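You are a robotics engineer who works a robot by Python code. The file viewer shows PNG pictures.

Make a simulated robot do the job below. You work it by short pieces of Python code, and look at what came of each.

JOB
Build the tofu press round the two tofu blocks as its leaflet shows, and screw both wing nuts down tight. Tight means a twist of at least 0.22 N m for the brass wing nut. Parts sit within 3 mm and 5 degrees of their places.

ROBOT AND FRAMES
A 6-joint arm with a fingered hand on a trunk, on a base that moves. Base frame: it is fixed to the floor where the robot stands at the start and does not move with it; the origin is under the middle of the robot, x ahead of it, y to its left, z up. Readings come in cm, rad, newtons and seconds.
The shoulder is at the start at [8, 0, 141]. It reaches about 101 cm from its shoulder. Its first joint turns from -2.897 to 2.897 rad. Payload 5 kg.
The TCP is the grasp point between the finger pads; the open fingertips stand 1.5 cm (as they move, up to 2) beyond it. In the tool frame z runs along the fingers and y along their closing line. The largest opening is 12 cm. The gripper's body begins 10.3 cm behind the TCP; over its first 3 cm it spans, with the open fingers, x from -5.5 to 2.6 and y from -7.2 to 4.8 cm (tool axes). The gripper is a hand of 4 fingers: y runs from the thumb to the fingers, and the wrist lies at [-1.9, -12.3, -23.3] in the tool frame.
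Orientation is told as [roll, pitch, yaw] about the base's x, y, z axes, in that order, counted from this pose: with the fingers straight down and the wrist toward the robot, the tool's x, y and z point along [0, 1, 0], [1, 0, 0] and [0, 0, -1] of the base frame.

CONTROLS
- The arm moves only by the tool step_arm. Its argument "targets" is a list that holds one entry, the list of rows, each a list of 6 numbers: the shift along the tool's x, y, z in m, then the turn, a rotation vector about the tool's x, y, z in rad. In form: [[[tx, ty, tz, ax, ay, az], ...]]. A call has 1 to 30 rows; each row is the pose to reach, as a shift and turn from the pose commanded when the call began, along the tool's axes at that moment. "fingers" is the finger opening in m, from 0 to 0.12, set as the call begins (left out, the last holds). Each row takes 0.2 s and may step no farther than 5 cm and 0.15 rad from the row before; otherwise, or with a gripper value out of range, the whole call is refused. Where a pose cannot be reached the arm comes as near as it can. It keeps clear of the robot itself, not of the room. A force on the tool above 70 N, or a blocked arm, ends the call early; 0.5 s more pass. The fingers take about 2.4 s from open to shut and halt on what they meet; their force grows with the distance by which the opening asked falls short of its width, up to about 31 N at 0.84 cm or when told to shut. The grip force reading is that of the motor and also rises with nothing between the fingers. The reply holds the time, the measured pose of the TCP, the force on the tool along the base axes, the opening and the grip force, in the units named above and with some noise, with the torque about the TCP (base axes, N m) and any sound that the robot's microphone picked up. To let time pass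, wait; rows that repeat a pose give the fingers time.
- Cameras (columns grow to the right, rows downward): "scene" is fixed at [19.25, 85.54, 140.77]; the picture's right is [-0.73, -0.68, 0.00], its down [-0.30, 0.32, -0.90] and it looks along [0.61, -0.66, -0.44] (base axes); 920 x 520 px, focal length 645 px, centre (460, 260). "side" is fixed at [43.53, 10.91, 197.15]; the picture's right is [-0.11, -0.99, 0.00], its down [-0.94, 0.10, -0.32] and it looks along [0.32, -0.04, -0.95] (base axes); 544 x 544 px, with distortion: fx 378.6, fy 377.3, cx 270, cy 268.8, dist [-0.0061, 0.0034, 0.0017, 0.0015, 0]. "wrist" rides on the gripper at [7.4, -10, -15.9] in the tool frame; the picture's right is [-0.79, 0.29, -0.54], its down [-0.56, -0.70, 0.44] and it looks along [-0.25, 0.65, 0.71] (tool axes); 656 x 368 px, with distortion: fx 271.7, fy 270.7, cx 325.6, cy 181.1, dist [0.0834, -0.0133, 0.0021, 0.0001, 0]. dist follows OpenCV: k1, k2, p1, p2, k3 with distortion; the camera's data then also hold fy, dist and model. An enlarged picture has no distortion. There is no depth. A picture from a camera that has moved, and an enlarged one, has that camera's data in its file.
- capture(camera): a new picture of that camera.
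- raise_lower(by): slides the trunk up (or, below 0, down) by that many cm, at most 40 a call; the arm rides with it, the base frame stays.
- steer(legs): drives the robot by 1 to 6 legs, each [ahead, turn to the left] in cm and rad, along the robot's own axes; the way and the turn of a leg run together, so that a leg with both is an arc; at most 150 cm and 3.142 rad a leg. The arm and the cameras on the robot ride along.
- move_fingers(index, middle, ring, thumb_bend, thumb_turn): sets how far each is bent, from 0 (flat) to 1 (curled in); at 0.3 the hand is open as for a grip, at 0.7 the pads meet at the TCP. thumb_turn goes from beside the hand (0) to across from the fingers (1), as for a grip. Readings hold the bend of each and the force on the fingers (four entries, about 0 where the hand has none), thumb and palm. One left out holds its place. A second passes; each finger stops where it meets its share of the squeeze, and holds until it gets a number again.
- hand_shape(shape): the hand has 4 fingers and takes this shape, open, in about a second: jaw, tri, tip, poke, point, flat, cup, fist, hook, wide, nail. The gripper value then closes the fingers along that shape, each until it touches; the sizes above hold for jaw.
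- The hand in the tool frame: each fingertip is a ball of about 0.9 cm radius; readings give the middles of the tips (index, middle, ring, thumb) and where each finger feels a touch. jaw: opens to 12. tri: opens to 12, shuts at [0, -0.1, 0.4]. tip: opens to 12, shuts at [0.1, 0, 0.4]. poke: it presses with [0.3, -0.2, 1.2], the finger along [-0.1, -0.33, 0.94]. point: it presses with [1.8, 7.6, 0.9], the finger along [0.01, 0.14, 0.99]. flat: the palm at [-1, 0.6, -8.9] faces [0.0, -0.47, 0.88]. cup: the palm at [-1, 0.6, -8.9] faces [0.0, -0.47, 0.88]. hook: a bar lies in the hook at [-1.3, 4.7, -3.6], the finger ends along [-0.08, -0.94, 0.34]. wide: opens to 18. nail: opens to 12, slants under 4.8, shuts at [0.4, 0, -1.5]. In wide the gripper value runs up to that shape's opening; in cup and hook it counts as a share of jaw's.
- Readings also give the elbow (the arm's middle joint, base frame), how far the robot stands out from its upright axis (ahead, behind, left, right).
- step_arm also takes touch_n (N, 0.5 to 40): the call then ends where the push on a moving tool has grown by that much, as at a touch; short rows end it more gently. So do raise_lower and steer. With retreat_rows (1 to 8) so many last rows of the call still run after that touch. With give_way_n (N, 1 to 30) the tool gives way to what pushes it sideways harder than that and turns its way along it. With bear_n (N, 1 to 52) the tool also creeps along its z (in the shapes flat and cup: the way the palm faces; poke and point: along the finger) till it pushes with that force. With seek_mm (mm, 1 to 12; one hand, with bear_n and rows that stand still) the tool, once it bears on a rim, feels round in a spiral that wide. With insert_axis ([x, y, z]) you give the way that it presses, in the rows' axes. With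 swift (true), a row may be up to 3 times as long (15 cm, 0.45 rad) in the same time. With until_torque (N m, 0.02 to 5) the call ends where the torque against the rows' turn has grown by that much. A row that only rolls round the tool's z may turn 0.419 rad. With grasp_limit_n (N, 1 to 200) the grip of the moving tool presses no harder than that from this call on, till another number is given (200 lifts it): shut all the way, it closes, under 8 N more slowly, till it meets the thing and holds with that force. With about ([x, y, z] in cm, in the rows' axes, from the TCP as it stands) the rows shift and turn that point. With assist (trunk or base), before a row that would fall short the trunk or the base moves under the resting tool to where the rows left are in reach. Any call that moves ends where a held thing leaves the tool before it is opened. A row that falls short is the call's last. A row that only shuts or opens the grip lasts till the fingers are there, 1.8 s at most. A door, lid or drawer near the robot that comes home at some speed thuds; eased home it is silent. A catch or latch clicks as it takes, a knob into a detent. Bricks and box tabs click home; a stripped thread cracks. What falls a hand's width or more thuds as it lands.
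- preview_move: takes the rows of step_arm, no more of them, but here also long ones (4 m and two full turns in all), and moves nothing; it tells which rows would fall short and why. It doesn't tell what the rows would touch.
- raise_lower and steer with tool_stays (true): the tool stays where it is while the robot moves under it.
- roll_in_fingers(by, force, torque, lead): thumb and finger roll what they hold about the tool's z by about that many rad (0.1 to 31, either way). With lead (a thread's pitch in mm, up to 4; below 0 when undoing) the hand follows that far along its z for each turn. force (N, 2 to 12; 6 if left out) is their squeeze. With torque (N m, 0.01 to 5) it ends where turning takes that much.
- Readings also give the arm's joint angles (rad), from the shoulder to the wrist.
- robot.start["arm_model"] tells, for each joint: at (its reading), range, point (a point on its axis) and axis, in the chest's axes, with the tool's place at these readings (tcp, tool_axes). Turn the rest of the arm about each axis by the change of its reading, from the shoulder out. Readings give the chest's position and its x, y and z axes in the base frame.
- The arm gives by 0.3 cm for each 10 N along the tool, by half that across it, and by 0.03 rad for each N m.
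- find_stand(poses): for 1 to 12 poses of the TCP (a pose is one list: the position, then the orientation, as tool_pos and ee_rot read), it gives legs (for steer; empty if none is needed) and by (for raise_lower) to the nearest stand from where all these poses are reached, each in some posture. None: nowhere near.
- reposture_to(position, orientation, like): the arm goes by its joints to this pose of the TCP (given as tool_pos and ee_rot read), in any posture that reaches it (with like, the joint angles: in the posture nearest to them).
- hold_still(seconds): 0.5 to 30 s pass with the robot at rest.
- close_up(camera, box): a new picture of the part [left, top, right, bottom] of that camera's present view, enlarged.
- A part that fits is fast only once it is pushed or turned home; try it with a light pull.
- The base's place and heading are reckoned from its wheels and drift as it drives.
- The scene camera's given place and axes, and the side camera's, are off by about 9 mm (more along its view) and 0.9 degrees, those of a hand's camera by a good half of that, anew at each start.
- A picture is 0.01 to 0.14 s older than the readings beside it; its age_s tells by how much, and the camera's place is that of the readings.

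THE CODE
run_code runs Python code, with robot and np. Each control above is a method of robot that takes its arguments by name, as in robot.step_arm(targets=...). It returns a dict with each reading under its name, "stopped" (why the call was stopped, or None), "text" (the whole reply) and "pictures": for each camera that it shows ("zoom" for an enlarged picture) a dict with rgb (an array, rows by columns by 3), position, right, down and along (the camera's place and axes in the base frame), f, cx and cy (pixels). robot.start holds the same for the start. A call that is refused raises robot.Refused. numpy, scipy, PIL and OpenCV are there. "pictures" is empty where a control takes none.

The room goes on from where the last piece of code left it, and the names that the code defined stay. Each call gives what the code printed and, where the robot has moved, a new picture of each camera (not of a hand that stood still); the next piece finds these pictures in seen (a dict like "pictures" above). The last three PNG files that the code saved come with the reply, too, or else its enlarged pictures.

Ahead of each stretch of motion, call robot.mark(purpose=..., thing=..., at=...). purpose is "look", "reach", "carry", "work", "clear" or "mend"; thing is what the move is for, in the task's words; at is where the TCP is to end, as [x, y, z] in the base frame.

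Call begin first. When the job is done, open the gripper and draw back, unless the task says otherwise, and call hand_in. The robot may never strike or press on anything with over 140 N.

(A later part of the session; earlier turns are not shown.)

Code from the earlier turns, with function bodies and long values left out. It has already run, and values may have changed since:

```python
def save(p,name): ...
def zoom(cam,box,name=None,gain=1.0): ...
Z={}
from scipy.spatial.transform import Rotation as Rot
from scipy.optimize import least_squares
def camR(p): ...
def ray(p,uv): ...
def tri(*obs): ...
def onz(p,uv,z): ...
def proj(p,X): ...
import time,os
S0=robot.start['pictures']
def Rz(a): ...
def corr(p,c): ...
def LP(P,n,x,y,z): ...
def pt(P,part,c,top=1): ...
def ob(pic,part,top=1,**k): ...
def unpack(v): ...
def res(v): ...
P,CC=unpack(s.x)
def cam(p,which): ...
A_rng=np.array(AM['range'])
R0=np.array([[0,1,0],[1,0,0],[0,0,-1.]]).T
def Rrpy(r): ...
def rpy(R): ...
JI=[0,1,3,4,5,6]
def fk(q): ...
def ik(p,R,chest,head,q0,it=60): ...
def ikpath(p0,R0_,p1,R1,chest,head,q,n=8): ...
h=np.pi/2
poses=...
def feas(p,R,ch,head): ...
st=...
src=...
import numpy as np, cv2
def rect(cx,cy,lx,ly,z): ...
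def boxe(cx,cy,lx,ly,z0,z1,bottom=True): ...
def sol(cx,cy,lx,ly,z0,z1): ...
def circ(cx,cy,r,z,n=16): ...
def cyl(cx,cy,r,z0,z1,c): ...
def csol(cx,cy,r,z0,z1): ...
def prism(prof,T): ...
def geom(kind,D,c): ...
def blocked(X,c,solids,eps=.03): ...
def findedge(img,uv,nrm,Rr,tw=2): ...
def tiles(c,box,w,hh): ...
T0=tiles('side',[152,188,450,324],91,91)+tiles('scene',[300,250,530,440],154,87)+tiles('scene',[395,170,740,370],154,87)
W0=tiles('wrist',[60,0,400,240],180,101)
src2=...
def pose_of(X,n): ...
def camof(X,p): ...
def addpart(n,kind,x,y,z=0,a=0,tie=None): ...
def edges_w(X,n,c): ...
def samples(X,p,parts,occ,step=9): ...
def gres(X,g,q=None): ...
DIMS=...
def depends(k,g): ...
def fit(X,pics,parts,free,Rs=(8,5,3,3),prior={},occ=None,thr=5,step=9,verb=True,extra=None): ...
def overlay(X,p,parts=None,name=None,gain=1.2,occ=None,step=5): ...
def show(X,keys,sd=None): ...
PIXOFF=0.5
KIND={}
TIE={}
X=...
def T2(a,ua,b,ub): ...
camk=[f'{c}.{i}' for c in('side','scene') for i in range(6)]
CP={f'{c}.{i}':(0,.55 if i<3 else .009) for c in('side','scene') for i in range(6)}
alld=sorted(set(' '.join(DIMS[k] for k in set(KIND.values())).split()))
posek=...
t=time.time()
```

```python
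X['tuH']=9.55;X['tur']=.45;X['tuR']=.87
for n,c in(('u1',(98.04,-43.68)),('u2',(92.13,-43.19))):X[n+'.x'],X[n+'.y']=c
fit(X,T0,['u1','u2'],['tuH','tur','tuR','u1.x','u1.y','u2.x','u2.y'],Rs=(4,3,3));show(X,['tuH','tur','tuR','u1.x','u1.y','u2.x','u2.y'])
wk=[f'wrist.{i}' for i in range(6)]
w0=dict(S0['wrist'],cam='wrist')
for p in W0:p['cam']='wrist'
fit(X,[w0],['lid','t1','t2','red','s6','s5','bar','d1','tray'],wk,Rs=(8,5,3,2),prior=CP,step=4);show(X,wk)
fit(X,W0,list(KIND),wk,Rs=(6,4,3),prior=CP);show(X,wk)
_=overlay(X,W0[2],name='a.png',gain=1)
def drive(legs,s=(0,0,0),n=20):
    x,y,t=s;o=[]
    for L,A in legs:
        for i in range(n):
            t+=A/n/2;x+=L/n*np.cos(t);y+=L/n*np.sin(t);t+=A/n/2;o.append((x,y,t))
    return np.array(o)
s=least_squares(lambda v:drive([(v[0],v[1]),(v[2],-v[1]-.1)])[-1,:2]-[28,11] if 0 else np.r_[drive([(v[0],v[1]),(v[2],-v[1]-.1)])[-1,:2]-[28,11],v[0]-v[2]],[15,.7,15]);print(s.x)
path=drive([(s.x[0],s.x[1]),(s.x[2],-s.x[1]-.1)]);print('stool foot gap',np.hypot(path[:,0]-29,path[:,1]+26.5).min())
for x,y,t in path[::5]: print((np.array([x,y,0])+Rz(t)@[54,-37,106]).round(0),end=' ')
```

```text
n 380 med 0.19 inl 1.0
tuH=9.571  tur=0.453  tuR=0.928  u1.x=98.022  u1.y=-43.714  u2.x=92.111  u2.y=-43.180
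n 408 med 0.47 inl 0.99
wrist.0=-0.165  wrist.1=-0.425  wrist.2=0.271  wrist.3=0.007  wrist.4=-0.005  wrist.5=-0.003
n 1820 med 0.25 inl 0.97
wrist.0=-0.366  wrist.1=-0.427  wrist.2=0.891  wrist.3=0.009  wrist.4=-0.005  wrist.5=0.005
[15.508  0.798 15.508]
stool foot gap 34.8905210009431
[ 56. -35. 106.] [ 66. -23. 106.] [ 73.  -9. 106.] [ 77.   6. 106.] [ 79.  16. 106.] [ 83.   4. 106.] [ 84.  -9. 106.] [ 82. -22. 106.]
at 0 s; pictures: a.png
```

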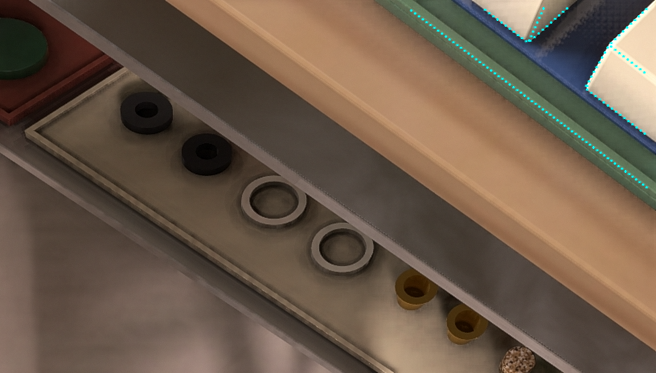

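```python
s=least_squares(lambda v:np.r_[drive([(v[0],v[1]),(v[0],-v[1]-.1)])[-1,:2]-[28,12]],[15,.7]);print(s.x)
LOG=[]
def brief(r):
    print({k:r[k] for k in ('stopped','t','tool_pos','ee_rot','contact_force','moment','gripper_width','finger_force','finger forces','fingertips','joint angles','chest position') if k in r})
def rec(r,verb=True):
    global cur
    cur=r;LOG.append({k:v for k,v in r.items() if k!='pictures'})
    if verb:brief(r)
    return r
robot.mark(purpose='reach',thing='drain grid',at=[70,-29,107.5])
r=rec(robot.steer(legs=[[float(s.x[0]),float(s.x[1])],[float(s.x[0]),float(-s.x[1]-.1)]]));print(r['text'])
```

```text
[15.775  0.86 ]
{'stopped': None, 't': 5.8, 'tool_pos': [70.67, -29.78, 107.62], 'ee_rot': [0.003, 0.001, -0.102], 'contact_force': [-0.2, -0.3, 0.4], 'moment': [0.01, -0.04, -0.02], 'gripper_width': 11.95, 'finger_force': 0.1, 'finger forces': [0.0, 0.1, 0.0, 0.1, 0.0, 0.0], 'fingertips': [[0.79, 6.79, 0.39], [-1.43, 6.88, 0.45], [-3.64, 6.91, 0.05], [-0.08, -6.88, 0.23]], 'joint angles': [0.988, 0.496, 0.0, 1.962, 0.585, -1.993, -0.616], 'chest position': [28.31, 12.1, 140.95]}
t: 5.8
tool_pos: [70.67, -29.78, 107.62]
ee_rot: [0.003, 0.001, -0.102]
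contact_force: [-0.2, -0.3, 0.4]
moment: [0.01, -0.04, -0.02]
gripper_width: 11.95
finger_force: 0.1
shape: jaw
bend: [0.3, 0.3, 0.3, 0.3, 0.97]
finger forces: [0.0, 0.1, 0.0, 0.1, 0.0, 0.0]
fingertips: [[0.79, 6.79, 0.39], [-1.43, 6.88, 0.45], [-3.64, 6.91, 0.05], [-0.08, -6.88, 0.23]]
joint angles: [0.988, 0.496, 0.0, 1.962, 0.585, -1.993, -0.616]
elbow: [46.51, -8.9, 107.1]
trunk travel left (down, up): [-68.9, 15.1]
robot x, y, heading: [28.63, 12.05, -0.097]
stands out: [55.5, 29.6, 33.8, 45.1]
chest position: [28.31, 12.1, 140.95]
chest axes: [[0.9949, -0.1007, 0.0003], [0.1007, 0.9949, 0.0004], [-0.0004, -0.0004, 1.0]]
at 6 s; pictures: scene, wrist, side
```

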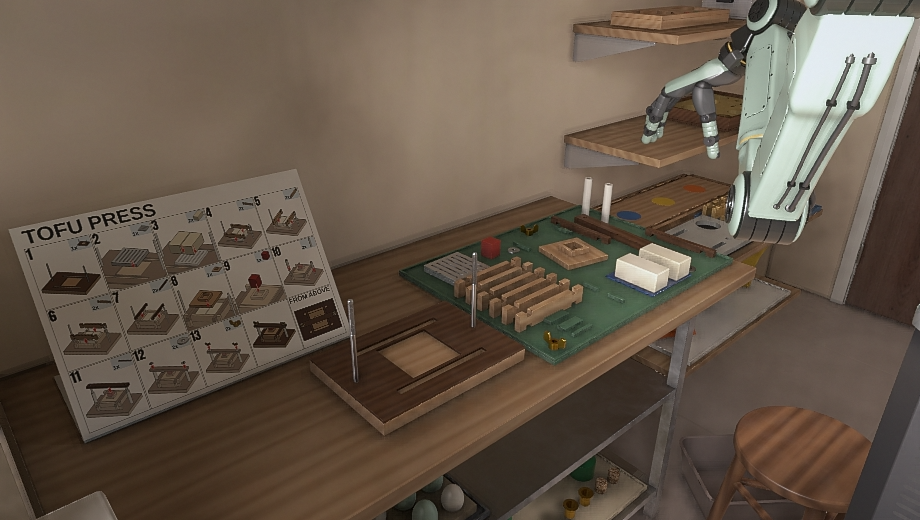

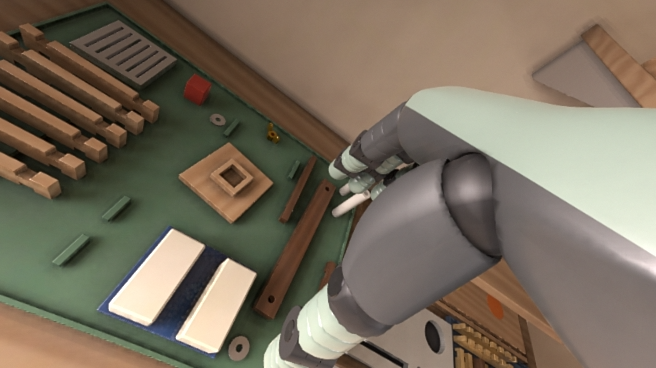

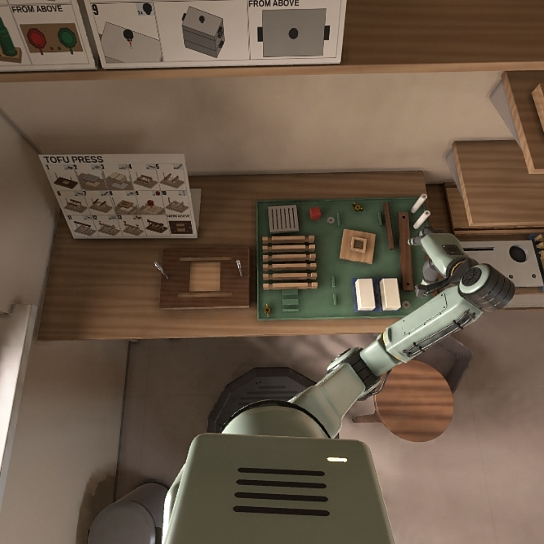

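```python
w1=dict(robot.capture(camera='wrist')['pictures']['wrist'],cam='wrist')
print(w1['position'],seen['wrist']['position'],r['pictures'].keys() and r['pictures']['wrist']['position'])
np.set_printoptions(precision=4)
for p,rr in((w0,robot.start),(w1,cur)):
    R=Rrpy(rr['ee_rot']);print(R.T@(p['position']-np.array(rr['tool_pos'])));print((R.T@camR(p)).T)
def chestR(r): return np.array(r['chest axes']).T
for rr in(robot.start,cur):
    x,R,_,_=fk(rr['joint angles']);print(chestR(rr)@x+rr['chest position'],rpy(chestR(rr)@R),rr['tool_pos'],rr['ee_rot'])
# mask of the hand in the wrist view (jaw, open)
HANDPOLY=np.array([(656,100),(560,100),(425,80),(400,95),(360,130),(322,160),(325,205),(335,235),(322,280),(270,315),(255,368),(365,368),(440,308),(500,268),(570,368),(656,368)],float)
def handmask(p,poly=HANDPOLY):
    w=S0['wrist'];pp=np.concatenate([np.linspace(poly[i],poly[(i+1)%len(poly)],6)[:-1] for i in range(len(poly))])
    if p.get('dist') is not None: uv=pp
    else:
        K=np.array([[w['f'],0,w['cx']],[0,w['fy'],w['cy']],[0,0,1.]]);xy=cv2.undistortPoints(pp[:,None],K,w['dist'])[:,0];uv=xy*p['f']+[p['cx'],p['cy']]
    m=np.zeros(p['rgb'].shape[:2],np.uint8);cv2.fillPoly(m,[uv.round().astype(np.int32)],1);p['mask']=m;return p
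W1=[handmask(p) for p in tiles('wrist',[0,0,380,368],190,107)]
for p in W0: handmask(p);p['off']='o0';p['offc']=[0,0,0]
for i in range(6):X[f'o0.{i}']=0.
handmask(w1)
X['o1.0']=X['o1.1']=X['o1.2']=X['o1.5']=0.
w1['off']='o1';w1['offc']=[80,-15,82]
for p in W1:p['off']='o1';p['offc']=[80,-15,82]
ok=['o1.0','o1.1','o1.2','o1.5']
fit(X,[w1],[n for n in KIND if n!='base'],ok,Rs=(8,6,4,3,2),prior={'o1.5':(0,.02)},step=4);show(X,ok)
fit(X,W1,list(KIND),ok,Rs=(6,4,3),prior={'o1.5':(0,.02)});show(X,ok)
_=overlay(X,W1[1],name='a.png',gain=1)
```

```text
[ 61.37 -21.57 123.57] [ 61.37 -21.57 123.57] dict_keys([])
[  7.34    -9.9307 -16.0099]
[[-0.7892  0.2894 -0.5417]
 [-0.56   -0.7009  0.4416]
 [-0.252   0.6518  0.7152]]
[  7.2682 -10.1036 -15.9182]
[[-0.7879  0.2881 -0.5443]
 [-0.5616 -0.6989  0.4429]
 [-0.2529  0.6546  0.7124]]
[ 46.3015 -37.5156 107.6782] [ 0.0001  0.0001 -0.0008] [46.3, -37.47, 107.53] [0.0, -0.002, 0.001]
[ 70.6309 -29.8234 107.6198] [ 0.0011 -0.0013 -0.1001] [70.67, -29.78, 107.62] [0.003, 0.001, -0.102]
n 1159 med 0.17 inl 1.0
o1.0=-0.594  o1.1=0.061  o1.2=-0.106  o1.5=0.004
n 2256 med 0.23 inl 0.94
o1.0=-0.611  o1.1=0.072  o1.2=-0.095  o1.5=0.003
at 6 s; pictures: a.png
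```

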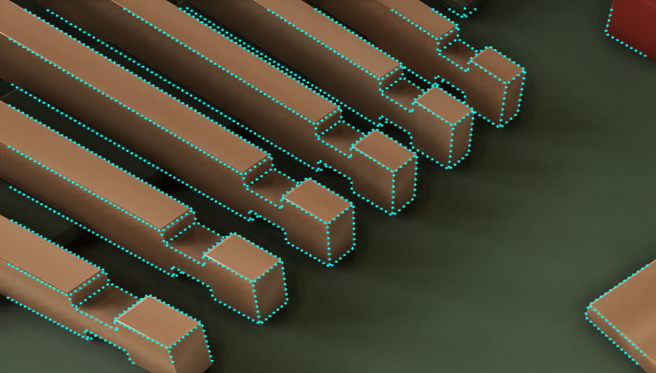

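```python
src3=r'''
from scipy.interpolate import CubicSpline,PchipInterpolator
def Ry(yaw,pitch=0,roll=0): return Rrpy([roll,pitch,yaw])
def rv(Ra,Rb): return Rot.from_matrix(Ra.T@Rb).as_rotvec()
def meas(r=None):
    r=r or cur;return np.array(r['tool_pos'],float),Rrpy(r['ee_rot'])
def chaikin(Pn,rad):
    out=[Pn[0]]
    for i in range(1,len(Pn)-1):
        a,b,c=Pn[i-1],Pn[i],Pn[i+1];la,lc=np.linalg.norm((a-b)[:3]),np.linalg.norm((c-b)[:3])
        rr=rad[i-1] if np.ndim(rad) else rad
        s=b+(a-b)*min(.5,rr/max(la,1e-6));e=b+(c-b)*min(.5,rr/max(lc,1e-6))
        for t in np.linspace(0,1,9):out.append((1-t)**2*s+2*t*(1-t)*b+t*t*e)
    out.append(Pn[-1]);return np.array(out)
def plan(wps,v=4.0,w=.13,rad=4,start=None,acc=1.3,vend=.4):
    p0,Ra=start or CMD
    Rs=[Ra]+[x[1] if x[1] is not None else None for x in wps]
    for i in range(1,len(Rs)):
        if Rs[i] is None:Rs[i]=Rs[i-1]
    E=np.unwrap([rpy(R) for R in Rs],axis=0)
    Pn=chaikin(np.c_[np.array([p0]+[x[0] for x in wps],float),E],rad)
    Pn=np.concatenate([np.linspace(Pn[i],Pn[i+1],12)[:-1] for i in range(len(Pn)-1)]+[Pn[-1:]])
    d=np.diff(Pn,axis=0);ds=np.maximum(np.linalg.norm(d[:,:3],axis=1),np.linalg.norm(d[:,3:],axis=1)*v/w);s=np.r_[0,np.cumsum(ds+1e-9)]
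    L=s[-1];g=np.linspace(0,L,400);vel=np.minimum(v,np.sqrt(vend**2+2*acc*np.minimum(g,(L-g)*.6)));T=np.r_[0,np.cumsum(np.diff(g)/vel[1:])]
    n=max(1,int(np.ceil(T[-1])));sk=np.interp(np.linspace(0,T[-1],n+1)[1:],T,g)
    return [(np.array([np.interp(x,s,Pn[:,j]) for j in range(3)]),Rrpy([np.interp(x,s,Pn[:,j]) for j in range(3,6)])) for x in sk]
def torows(ps,start=None):
    p0,Ra=start or CMD
    return [[float(x) for x in np.r_[Ra.T@(p-p0)/100,rv(Ra,R)]] for p,R in ps]
def run(ps,verb=True,**k):
    global CMD
    for i in range(0,len(ps),30):
        part=ps[i:i+30];r=rec(robot.step_arm(targets=[torows(part)],**k),False)
        if r['stopped'] or 'bear_n' in k or 'give_way_n' in k: CMD=measbest()
        else: CMD=part[-1]
        LOG[-1]['cmd']=CMD
        if r['stopped']:break
    if verb:
        st(r)
    return r
def measbest():
    w=cur.get('pictures',{}).get('wrist') or robot.capture(camera='wrist')['pictures']['wrist']
    return toolfromcam(w)
def toolfromcam(w):
    u,_,vt=np.linalg.svd(camR(w)@MR.T);R=u@vt;return np.array(w['position'])-R@MP,R
def st(r=None):
    r=r or cur
    extra=[l for l in r['text'].split('\n') if l.split(':')[0] not in KNOWN]
    print('stop',r['stopped'],'t',r['t'],'pos',r['tool_pos'],'rot',r['ee_rot'],'F',r['contact_force'],'M',r['moment'],'w',r['gripper_width'],'grip',r['finger_force'],r['finger forces'],'\n  tips',r['fingertips'],'q',r['joint angles'],'trunk',r['chest position'][2],extra)
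def go(wps,v=4.0,w=.13,rad=4,hold=0,verb=True,**k):
    ps=plan(wps,v,w,rad);return run(ps+[ps[-1]]*hold,verb,**k)
def prev(wps,**k):
    ps=plan(wps,**k);ps=ps if len(ps)<=30 else [ps[int(i)] for i in np.linspace(0,len(ps)-1,30)]
    print(len(ps),robot.preview_move(targets=[torows(ps)])['text'])
def trunk(by,**k):
    global CMD
    r=rec(robot.raise_lower(by=float(by),**k),False)
    if not k.get('tool_stays'):CMD=(CMD[0]+[0,0,by],CMD[1])
    st(r);return r
def shape(s):
    r=rec(robot.hand_shape(shape=s),False);st(r);return r
def mark(p,t,at): robot.mark(purpose=p,thing=t,at=[round(float(x),1) for x in at])
'''
open('mot.py','w').write(src3);exec(src3)
KNOWN=set(l.split(':')[0] for l in cur['text'].split('\n'))
MP=np.array([7.36,-9.97,-15.88]);MR=R0.T@camR(w0)
CMD=(np.array([70.65,-29.8,107.62]),Ry(-.1))
print(toolfromcam(w1)[0],rpy(toolfromcam(w1)[1]))
hov=np.array([100.1,.5,92]);mark('reach','drain grid',hov)
trunk(-7);shape('tri')
prev([([88,-12,99],Ry(.9)),(hov,Ry(h-.045)),(hov-[0,0,9.5],None)])
```

```text
[ 70.5476 -29.8934 107.688 ] [ 0.001  -0.0005 -0.1021]
stop None t 7.2 pos [70.62, -29.97, 100.74] rot [0.001, 0.001, -0.102] F [0.4, 0.5, -0.1] M [-0.02, 0.02, 0.0] w 11.95 grip 0.0 [0.0, 0.0, 0.0, 0.0, 0.1, 0.0] 
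  tips [[0.79, 6.79, 0.39], [-1.43, 6.88, 0.45], [-3.64, 6.91, 0.05], [-0.08, -6.88, 0.23]] q [0.988, 0.497, 0.0, 1.962, 0.585, -1.993, -0.616] trunk 133.98 []
stop None t 8.1 pos [70.7, -29.81, 100.59] rot [0.001, 0.001, -0.102] F [0.3, 0.3, 0.1] M [0.01, -0.01, 0.02] w 11.83 grip 0.0 [0.0, 0.0, 0.0, 0.0, 0.1, 0.0] 
  tips [[1.11, 6.74, 0.34], [-1.13, 6.92, 0.54], [-3.26, -0.72, -6.16], [0.07, -6.99, 0.25]] q [0.988, 0.497, 0.0, 1.962, 0.583, -1.993, -0.616] trunk 133.98 []
19 would fall short: row 4, 5, 6, 7, 8, 9, 10, 11, 12 (row 4: joint 5 at its end (1 is at the shoulder); short by 3.0 cm and 0.122 rad; another posture of the arm reaches the last pose; with assist the robot looks for a place from which the rows are in reach)
fingertips at the last pose, as now bent (base frame): [[99.4, 7.4, 82.2], [101.6, 7.4, 82.1], [103.5, -0.3, 88.7], [99.9, -6.5, 82.3]]
at 8 s; pictures: scene, wrist, side
```

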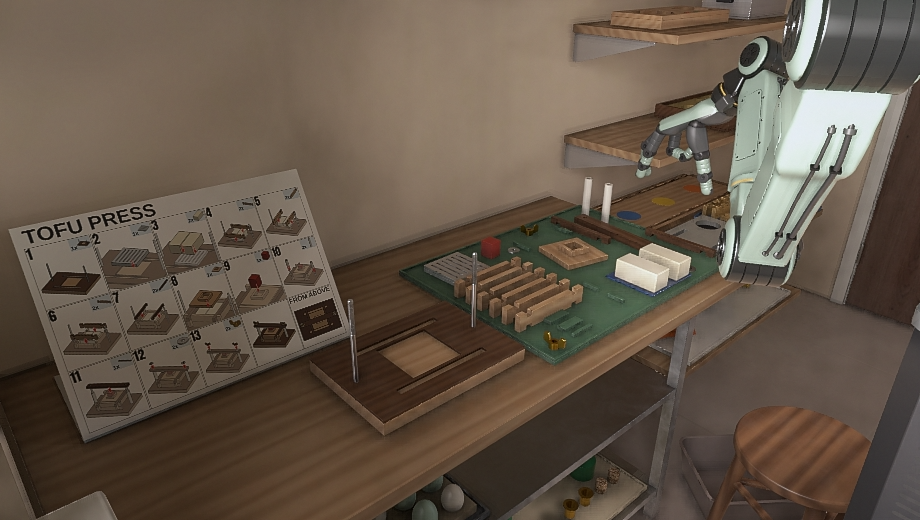

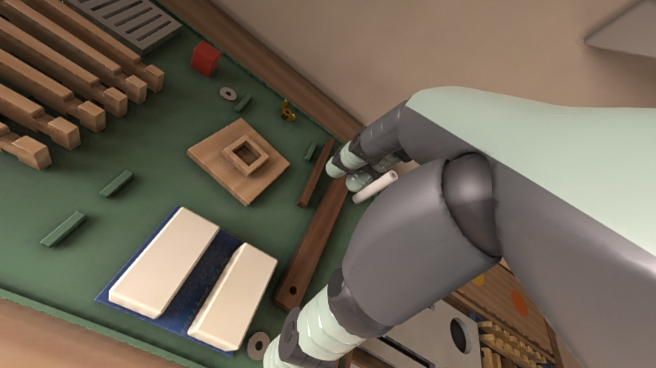

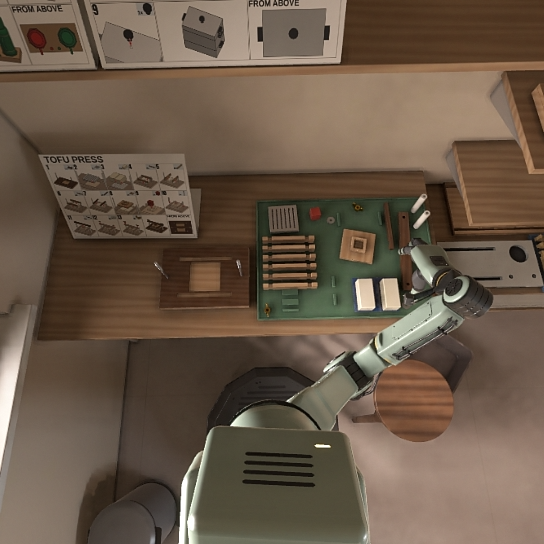

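```python
def chk(ps,z=None,q=None,verb=True):
    ch=np.array(cur['chest position'],float);hd=np.arctan2(cur['chest axes'][0][1],cur['chest axes'][0][0])
    if z is not None:ch[2]=z
    q=np.array(cur['joint angles']) if q is None else q;Q=[];E=[];EL=[]
    for p,R in ps:
        q,e,el=ik(p,R,ch,hd,q);Q.append(q[JI]);E.append(e);EL.append(el)
    Q=np.array(Q);EL=np.array(EL)
    if verb:print('rows',len(ps),'maxerr',round(max(E),2),'qmin',Q.min(0).round(2),'qmax',Q.max(0).round(2),'maxdq',np.abs(np.diff(Q,axis=0)).max().round(2) if len(Q)>1 else 0,'elbow low',EL[EL[:,2].argmin()].round(0),'elbow end',EL[-1].round(0))
    return max(E),Q
def snap(box=None,full=True,n=(2,2)):
    global NOFF
    NOFF+=1;o=f'o{NOFF}';out=[]
    w=dict(robot.capture(camera='wrist')['pictures']['wrist'],cam='wrist');out.append(w)
    for b in box or []:
        out.append(dict(robot.close_up(camera='wrist',box=[int(x) for x in b])['pictures']['zoom'],cam='wrist'))
    for p in out:p['off']=o;p['offc']=meas()[0];p['rd']=LOG[-1];handmask(p)
    for i in range(6):X[f'{o}.{i}']=0.;CP[f'{o}.{i}']=(0,.05 if i<3 else .0015)
    return out
NOFF=1
QB=[[0,0,219,123],[0,122,219,245],[0,245,219,368],[200,0,419,123],[170,122,389,245],[140,245,359,368]]
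W2=snap(QB)
wp=[([92,-12,96],Ry(.55)),(hov,Ry(h-.045))]
e,_=chk(plan(wp));chk(plan(wp+[(hov-[0,0,9.5],None)]))
if e<.1:
    go(wp);W3=snap(QB)
```

```text
rows 18 maxerr 0.0 qmin [ 0.24  0.49  0.82  0.59 -1.99 -1.7 ] qmax [ 0.97  0.94  1.96  0.69 -1.86 -0.63] maxdq 0.11 elbow low [ 48.  -8. 100.] elbow end [ 69.  -0. 113.]
rows 20 maxerr 0.01 qmin [ 0.24  0.49  0.41  0.59 -1.99 -1.91] qmax [ 0.97  1.    1.96  0.69 -1.62 -0.63] maxdq 0.18 elbow low [ 48.  -8. 100.] elbow end [ 70.  -1. 115.]
stop None t 12.2 pos [100.31, 0.48, 92.11] rot [-0.002, -0.002, 1.527] F [0.2, 0.1, -0.1] M [0.02, 0.04, 0.02] w 11.83 grip 0.1 [0.2, 0.0, 0.0, 0.0, 0.1, 0.0] 
  tips [[1.11, 6.74, 0.34], [-1.13, 6.92, 0.54], [-3.31, -0.82, -6.51], [0.07, -6.99, 0.25]] q [0.243, 0.939, 0.0, 0.813, 0.654, -1.894, -1.702] trunk 133.98 ["joints allow a turn about the tool's z of: [3.316, -0.349]"]
at 12 s; pictures: scene, wrist, side, 090_zoom.png, 091_zoom.png, 092_zoom.png
```

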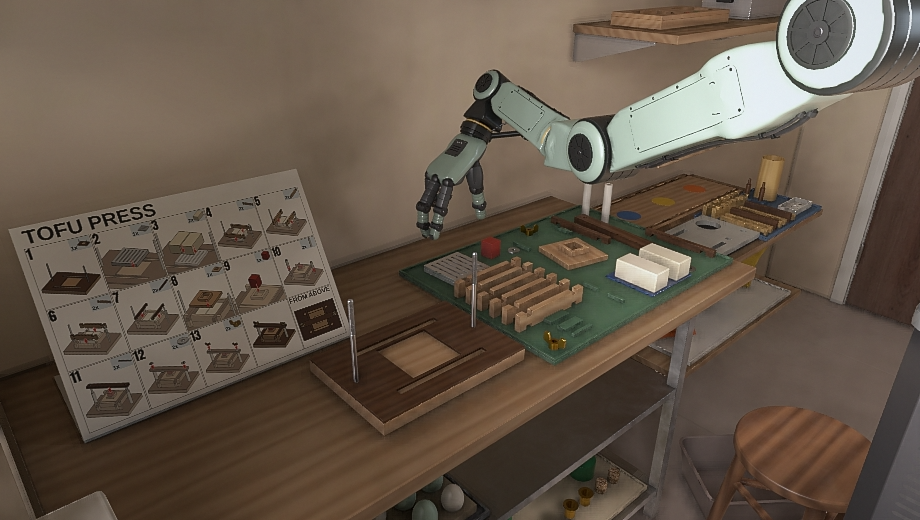

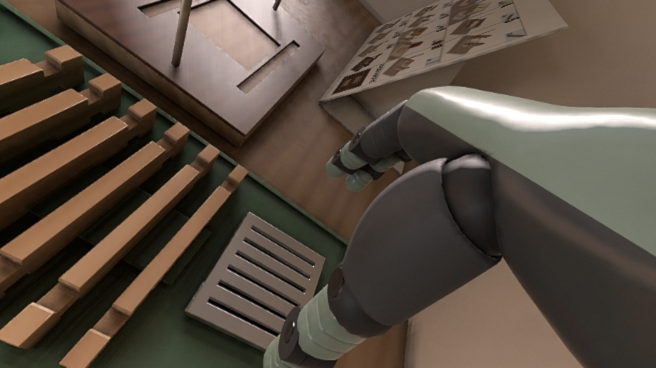

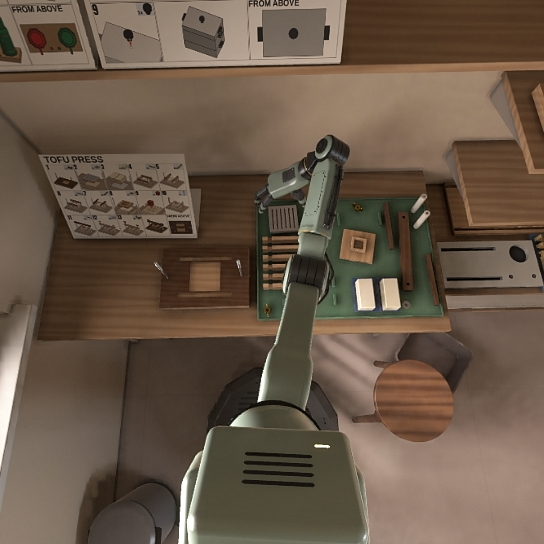

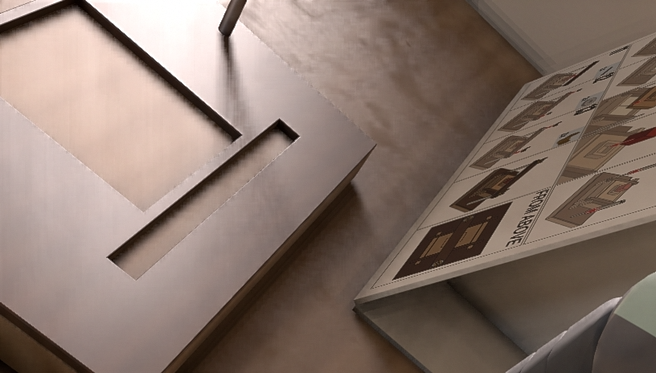

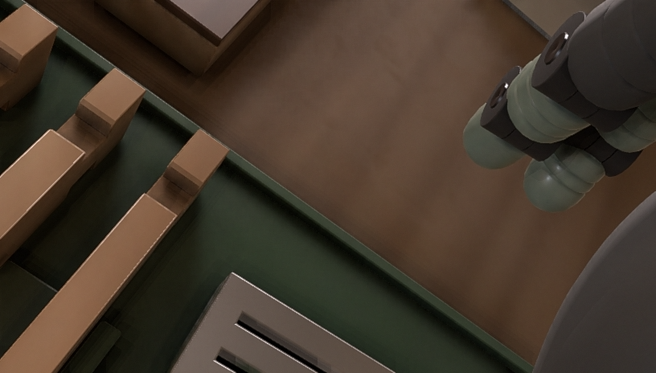

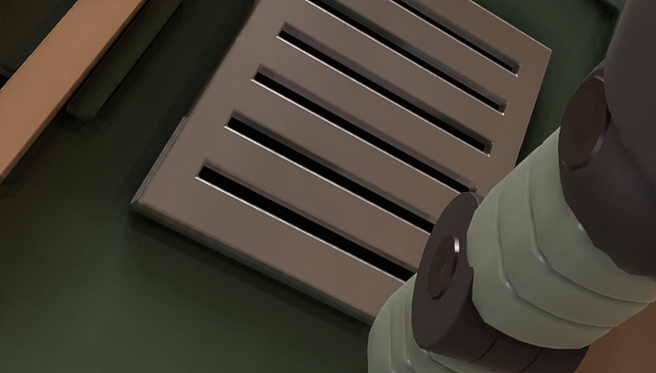

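```python
np.set_printoptions(precision=3)
def offk(W): return [f"{W[0]['off']}.{i}" for i in range(6)]
def prefit(W,parts=None,Rs=(14,10,6,4,3),verb=True):
    k=offk(W);fit(X,W[:1],parts or list(KIND),k,Rs=Rs,prior={x:(0,.6 if i<3 else .01) for i,x in enumerate(k)},step=4,verb=verb)
    if len(W)>1:fit(X,W[1:],parts or list(KIND),k,Rs=(6,4,3),prior={x:(0,.6 if i<3 else .01) for i,x in enumerate(k)},verb=verb)
    if verb:show(X,k)
for i in(0,1,2):X[f'o2.{i}']=X[f'o1.{i}']
prefit(W2);X['o3.0']=-.6;prefit(W3)
for i in range(6):X.setdefault(f'o1.{i}',0.);CP[f'o1.{i}']=(0,.05 if i<3 else .0015)
CP.update({'o0.0':(0,1.),'o0.1':(0,1.),'o0.2':(0,.06),'o0.3':(0,.0015),'o0.4':(0,.0015),'o0.5':(0,.015)})
for c in('side','scene'):CP[c+'.0']=CP[c+'.1']=(0,1.)
allp=W0+W1+W2[1:]+W3[1:]
t=time.time();sd_=fit(X,T0+allp,list(KIND),camk+wk+alld+posek+offk(W0)+offk(W1)+offk(W2)+offk(W3),Rs=(4,4,3),prior=CP,step=14);print(time.time()-t)
show(X,camk+wk,sd_);show(X,alld);show(X,['base.x','base.y','base.z','base.a','zy','grid.x','grid.y','grid.a'],sd_)
for W in(W0,W1,W2,W3):show(X,offk(W))
def tipsw(r=None,pose=None):
    r=r or cur;p,R=pose or meas(r);return np.array(r['fingertips'])@R.T+p
def drawtips(im,q,T,rad=.9):
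    for t_ in T:
        u=proj(q,t_)[0]-PIXOFF;d=(t_-q['position'])@q['along'];cv2.circle(im,(int(u[0]*8),int(u[1]*8)),int(rad*q['f']/d*8),(255,0,255),1,cv2.LINE_AA,3)
    return im
def fz(c,ctr,size=None):
    base_=dict(S0[c],cam=c) if c!='wrist' else dict(robot.capture(camera='wrist')['pictures']['wrist'],cam=c)
    u=proj(camof(X,base_),ctr)[0];Hh,Ww=base_['rgb'].shape[:2];w=size or int(np.ceil(Ww/6));hh=int(np.ceil(w*Hh/Ww))
    x=int(np.clip(u[0]-w/2,0,Ww-w));y=int(np.clip(u[1]-hh/2,0,Hh-hh))
    return dict(robot.close_up(camera=c,box=[x,y,x+w,y+hh])['pictures']['zoom'],cam=c)
T=tipsw(pose=CMD)
p=fz('scene',CMD[0]);save(drawtips(overlay(X,p),camof(X,p),T),'a.png')
p=fz('side',CMD[0]);save(drawtips(overlay(X,p),camof(X,p),T),'b.png')
p=dict(W3[5]);p.pop('off');save(drawtips(np.clip(p['rgb']*1.5,0,255).astype(np.uint8),camof(X,p),tipsw(pose=toolfromcam(p))),'c.png')
print(toolfromcam(p)[0],rpy(toolfromcam(p)[1]),CMD[0])
```

```text
n 1334 med 0.26 inl 0.95
n 1656 med 0.24 inl 0.94
o2.0=-0.651  o2.1=-0.040  o2.2=0.033  o2.3=-0.000  o2.4=-0.002  o2.5=0.003
n 1094 med 0.32 inl 0.92
n 1514 med 0.35 inl 0.94
o3.0=-0.098  o3.1=0.096  o3.2=0.231  o3.3=0.007  o3.4=-0.002  o3.5=-0.001
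n 14687 med 0.21 inl 0.97
21.19260859489441
side.0=0.409±0.168  side.1=-0.223±0.155  side.2=0.555±0.305  side.3=0.005±0.001  side.4=-0.001±0.001  side.5=-0.008±0.003  scene.0=0.537±0.322  scene.1=0.278±0.315  scene.2=0.411±0.232  scene.3=-0.011±0.000  scene.4=0.001±0.000  scene.5=0.002±0.003  wrist.0=0.060±0.136  wrist.1=-0.135±0.135  wrist.2=0.571±0.175  wrist.3=0.008±0.002  wrist.4=-0.004±0.002  wrist.5=0.006±0.002
bH=2.464  bL=19.852  bW=27.806  brH=1.498  brL=27.358  brR=0.501  brW=3.181  dH=1.527  gl=17.022  gr=9.520  grH=1.318  gw=1.301  gx=6.053  ld=10.518  ldH=1.075  li=3.147  lo=4.645  loH=1.229  nd=0.804  nuH=1.152  nuR=0.899  nur=0.419  nw=1.338  q=9.693  qD=0.401  rd=2.904  rdH=3.479  rod=11.711  rodH=13.765  rodR=0.379  sH=3.103  sL=16.822  sT=1.191  tH=3.655  tL=9.273  tW=4.554  tuH=9.610  tuR=0.935  tur=0.450  waH=0.259  waR=1.302  war=0.432  yH=0.416  yL=41.202  yW=57.579
base.x=82.508±0.107  base.y=27.543±0.106  base.z=83.539±0.267  base.a=-0.094±0.003  zy=81.628±0.270  grid.x=100.034±0.098  grid.y=0.191±0.100  grid.a=-0.046±0.004
o0.0=0.503  o0.1=0.238  o0.2=0.005  o0.3=0.000  o0.4=0.000  o0.5=-0.003
o1.0=0.020  o1.1=0.035  o1.2=-0.094  o1.3=0.000  o1.4=0.000  o1.5=0.001
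o2.0=-0.041  o2.1=-0.042  o2.2=0.014  o2.3=-0.000  o2.4=-0.001  o2.5=0.001
o3.0=-0.005  o3.1=0.033  o3.2=0.069  o3.3=0.000  o3.4=0.001  o3.5=-0.001
[100.254   0.446  91.969] [-0.002 -0.002  1.527] [100.1   0.5  92. ]
at 12 s; pictures: a.png, b.png, c.png
```

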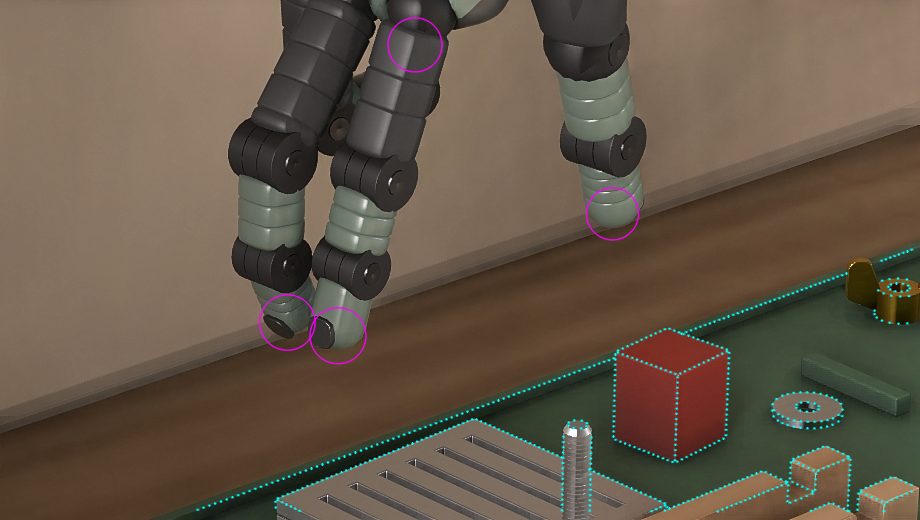

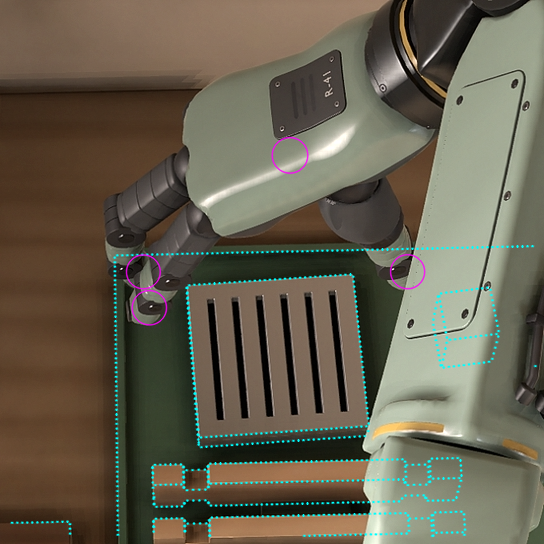

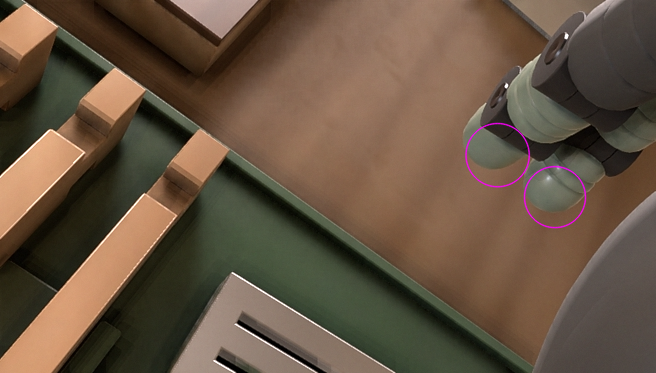

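```python
CMD=(np.array([100.25,.47,92.02]),Ry(1.527))
def Rt(ax,a): return Rot.from_rotvec(np.eye(3)[ax]*a).as_matrix()
Rg=Ry(h+X['grid.a'])@Rt(0,.02)@Rt(1,-.085)
Tt=np.array(cur['fingertips'])[[0,1,3]];print((Tt@Rg.T))
```

```text
[[-0.767  6.772 -0.568]
 [ 1.488  6.849 -0.58 ]
 [-0.37  -6.984 -0.115]]
at 12 s; pictures: none, as the robot has not moved
```

```python
Rg=Ry(h+X['grid.a'])@Rt(0,-.0135)@Rt(1,-.085)
m=(Rg@((Tt[0]+Tt[1])/4+Tt[2]/2));print(m)
tg=np.array([X['grid.x']-m[0],X['grid.y']-m[1],83.9])
chk(plan([(tg,Rg),(tg-[0,0,1.2],None)]))
mark('reach','drain grid',tg)
go([(tg,Rg)],v=2.5,fingers=.106)
print(tipsw(pose=CMD))
W4=snap(QB[:3]+QB[4:]);prefit(W4)
T=tipsw(pose=CMD)
p=fz('scene',CMD[0]);save(drawtips(np.clip(p['rgb']*1.3,0,255).astype(np.uint8),camof(X,p),T),'a.png')
p=fz('side',CMD[0]);save(drawtips(np.clip(p['rgb']*1.3,0,255).astype(np.uint8),camof(X,p),T),'b.png')
p=dict(W4[4]);p.pop('off');save(drawtips(np.clip(p['rgb']*1.5,0,255).astype(np.uint8),camof(X,p),tipsw(pose=toolfromcam(p))),'c.png')
print(toolfromcam(p)[0],rpy(toolfromcam(p)[1]),CMD[0],rpy(CMD[1]))
```

```text
[-0.004 -0.075 -0.347]
rows 6 maxerr 0.0 qmin [ 0.24  0.86  0.68  0.65 -1.87 -1.88] qmax [ 0.26  0.93  0.8   0.65 -1.68 -1.72] maxdq 0.06 elbow low [ 68.  -0. 110.] elbow end [ 68.  -0. 111.]
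stop None t 13.9 pos [100.05, 0.33, 83.9] rot [-0.079, -0.012, 1.525] F [-0.5, -1.0, 0.0] M [0.03, 0.0, 0.01] w 10.66 grip 0.1 [0.1, 0.1, 0.0, 0.1, 0.0, 0.0] 
  tips [[1.12, 6.16, 0.57], [-1.07, 6.31, 0.49], [-3.31, -0.82, -6.51], [0.0, -6.33, 0.35]] q [0.257, 0.86, 0.0, 0.731, 0.653, -1.714, -1.855] trunk 133.98 ["joints allow a turn about the tool's z of: [4.014, -0.175]"]
[[ 99.255   6.477  83.32 ]
 [101.435   6.523  83.588]
 [102.739  -0.77   90.656]
 [ 99.778  -6.053  83.466]]
n 1093 med 0.22 inl 0.95
n 1156 med 0.36 inl 0.96
o4.0=0.100  o4.1=0.455  o4.2=0.043  o4.3=0.002  o4.4=0.004  o4.5=-0.000
[100.033   0.28   83.913] [-0.079 -0.013  1.525] [100.038   0.266  83.9  ] [-0.085 -0.013  1.525]
at 14 s; pictures: scene, wrist, side, a.png, b.png, c.png
```

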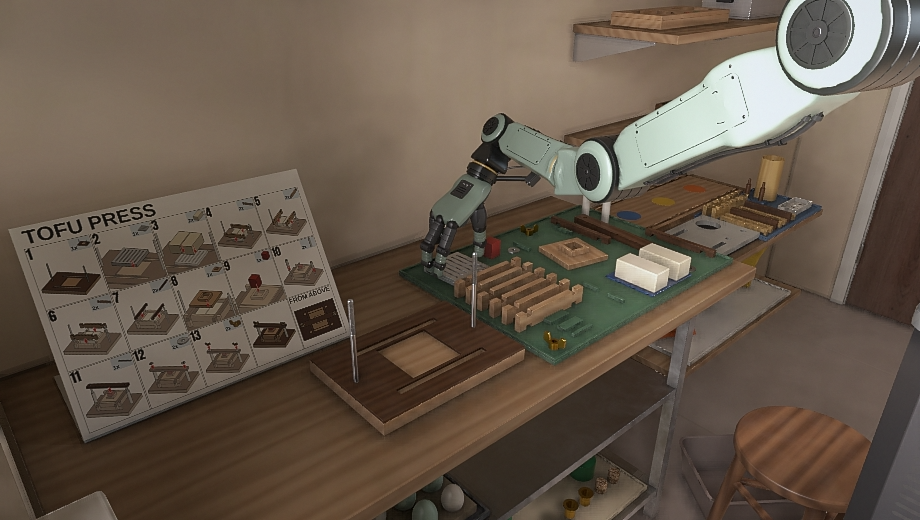

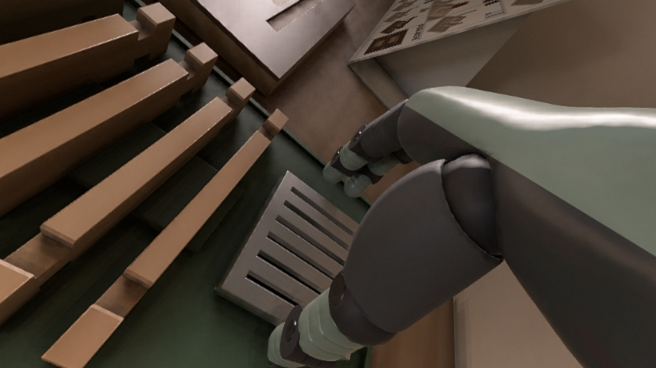

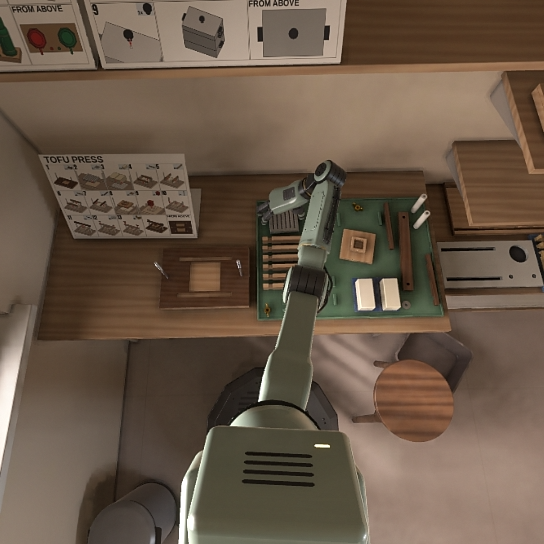

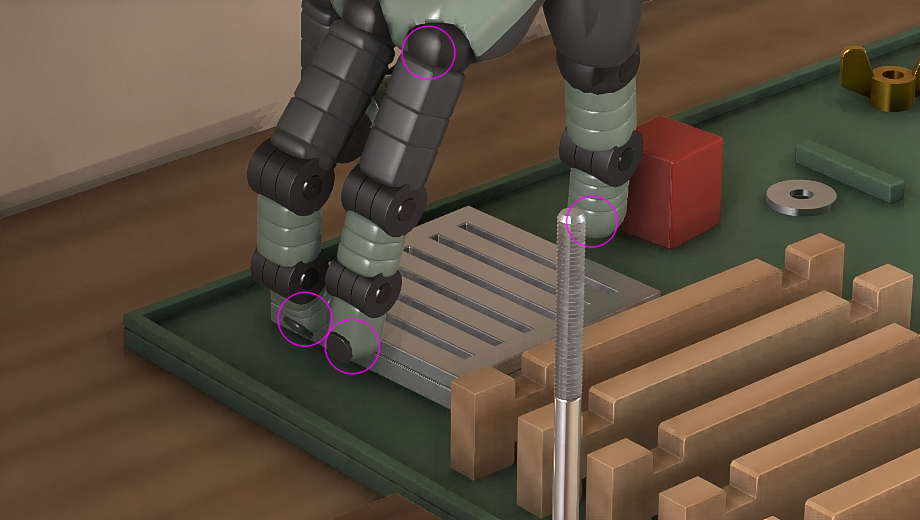

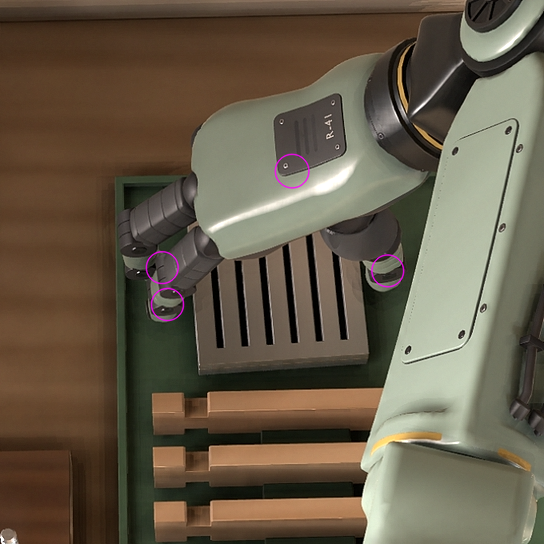

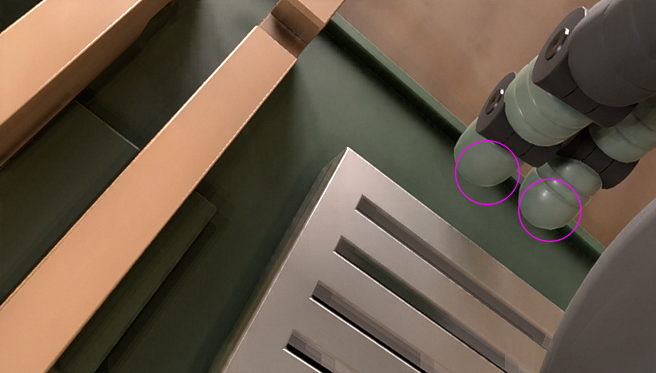

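```python
def mosaic(ims,cols=2):
    hh=max(i.shape[0] for i in ims);w=max(i.shape[1] for i in ims);rows=(len(ims)+cols-1)//cols
    M=np.zeros((rows*hh,cols*w,3),np.uint8)
    for k,i in enumerate(ims):M[k//cols*hh:k//cols*hh+i.shape[0],k%cols*w:k%cols*w+i.shape[1]]=i
    return M
save(mosaic([overlay(X,p,gain=1.2,step=8) for p in (W4[0],W4[1],W4[2],W4[3])]),'a.png')
print(W4[0]['position'],W4[1]['position'],seen['wrist']['position'],cur['pictures'].keys())
for W in(W2,W3,W4):print(toolfromcam(W[0])[0],W[0]['rd']['tool_pos'],W[0]['age_s'])
```

```text
[90.98 -9.48 99.03] [90.98 -9.48 99.03] [90.98 -9.48 99.03] dict_keys([])
[ 70.651 -29.84  100.646] [70.7, -29.81, 100.59] 0.126
[100.254   0.446  91.969] [100.31, 0.48, 92.11] 0.106
[100.033   0.28   83.913] [100.05, 0.33, 83.9] 0.108
at 14 s; pictures: a.png
```

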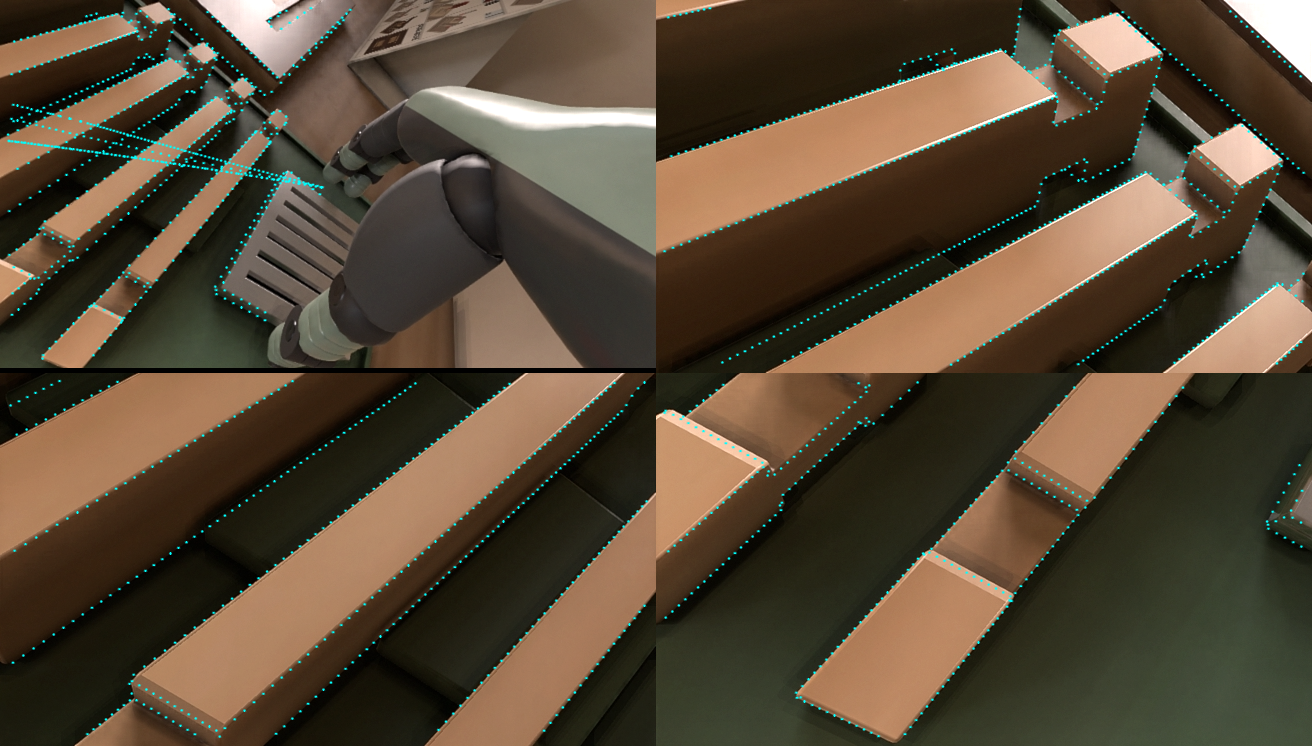

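```python
src=src.replace("""        prof=[(-L,0),(-b,0),(-b,d),(-a,d),(-a,0),(a,0),(a,d),(b,d),(b,0),(L,0),(L,H)]
        if kind=='slat':prof+=[(b,H),(b,H-d),(a,H-d),(a,H),(-a,H),(-a,H-d),(-b,H-d),(-b,H)]
""","""        k=g['ch'];nt=lambda a,b,k:[(a-k,0),(a,k),(a,d),(b,d),(b,k),(b+k,0)]
        lo=nt(-b,-a,1e-3)+nt(a,b,1e-3);up=nt(-b,-a,k)+nt(a,b,k)
        prof=[(-L,0)]+lo+[(L,0),(L,H)]
        if kind=='slat':prof+=[(-y,H-z) for y,z in up]
""")
src2=src2.replace("&(L[ei]>2)","&(L[ei]>2)&(((Pw-c)@q['along'])/np.linalg.norm(Pw-c,axis=1)>.55)").replace("'slat':'sL sT sH gx nw nd'","'slat':'sL sT sH gx nw nd ch'")
open('vis.py','w').write(src);exec(src);open('vis2.py','w').write(src2);exec(src2)
X['ch']=.15;alld=sorted(set(' '.join(DIMS[k] for k in set(KIND.values())).split()))
prefit(W3);prefit(W4)
save(mosaic([overlay(X,p,gain=1.4,step=8) for p in (W3[1],W3[2],W3[3],W3[4],W3[5],W3[6])]),'a.png')
save(mosaic([overlay(X,p,gain=1.4,step=8) for p in W4]),'b.png')
```

```text
n 1361 med 0.23 inl 0.97
n 2048 med 0.24 inl 0.95
o3.0=0.033  o3.1=0.435  o3.2=0.060  o3.3=0.002  o3.4=0.001  o3.5=-0.001
n 1031 med 0.2 inl 0.96
n 1206 med 0.37 inl 0.95
o4.0=0.099  o4.1=0.457  o4.2=0.038  o4.3=0.002  o4.4=0.004  o4.5=-0.000
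at 14 s; pictures: a.png, b.png
```

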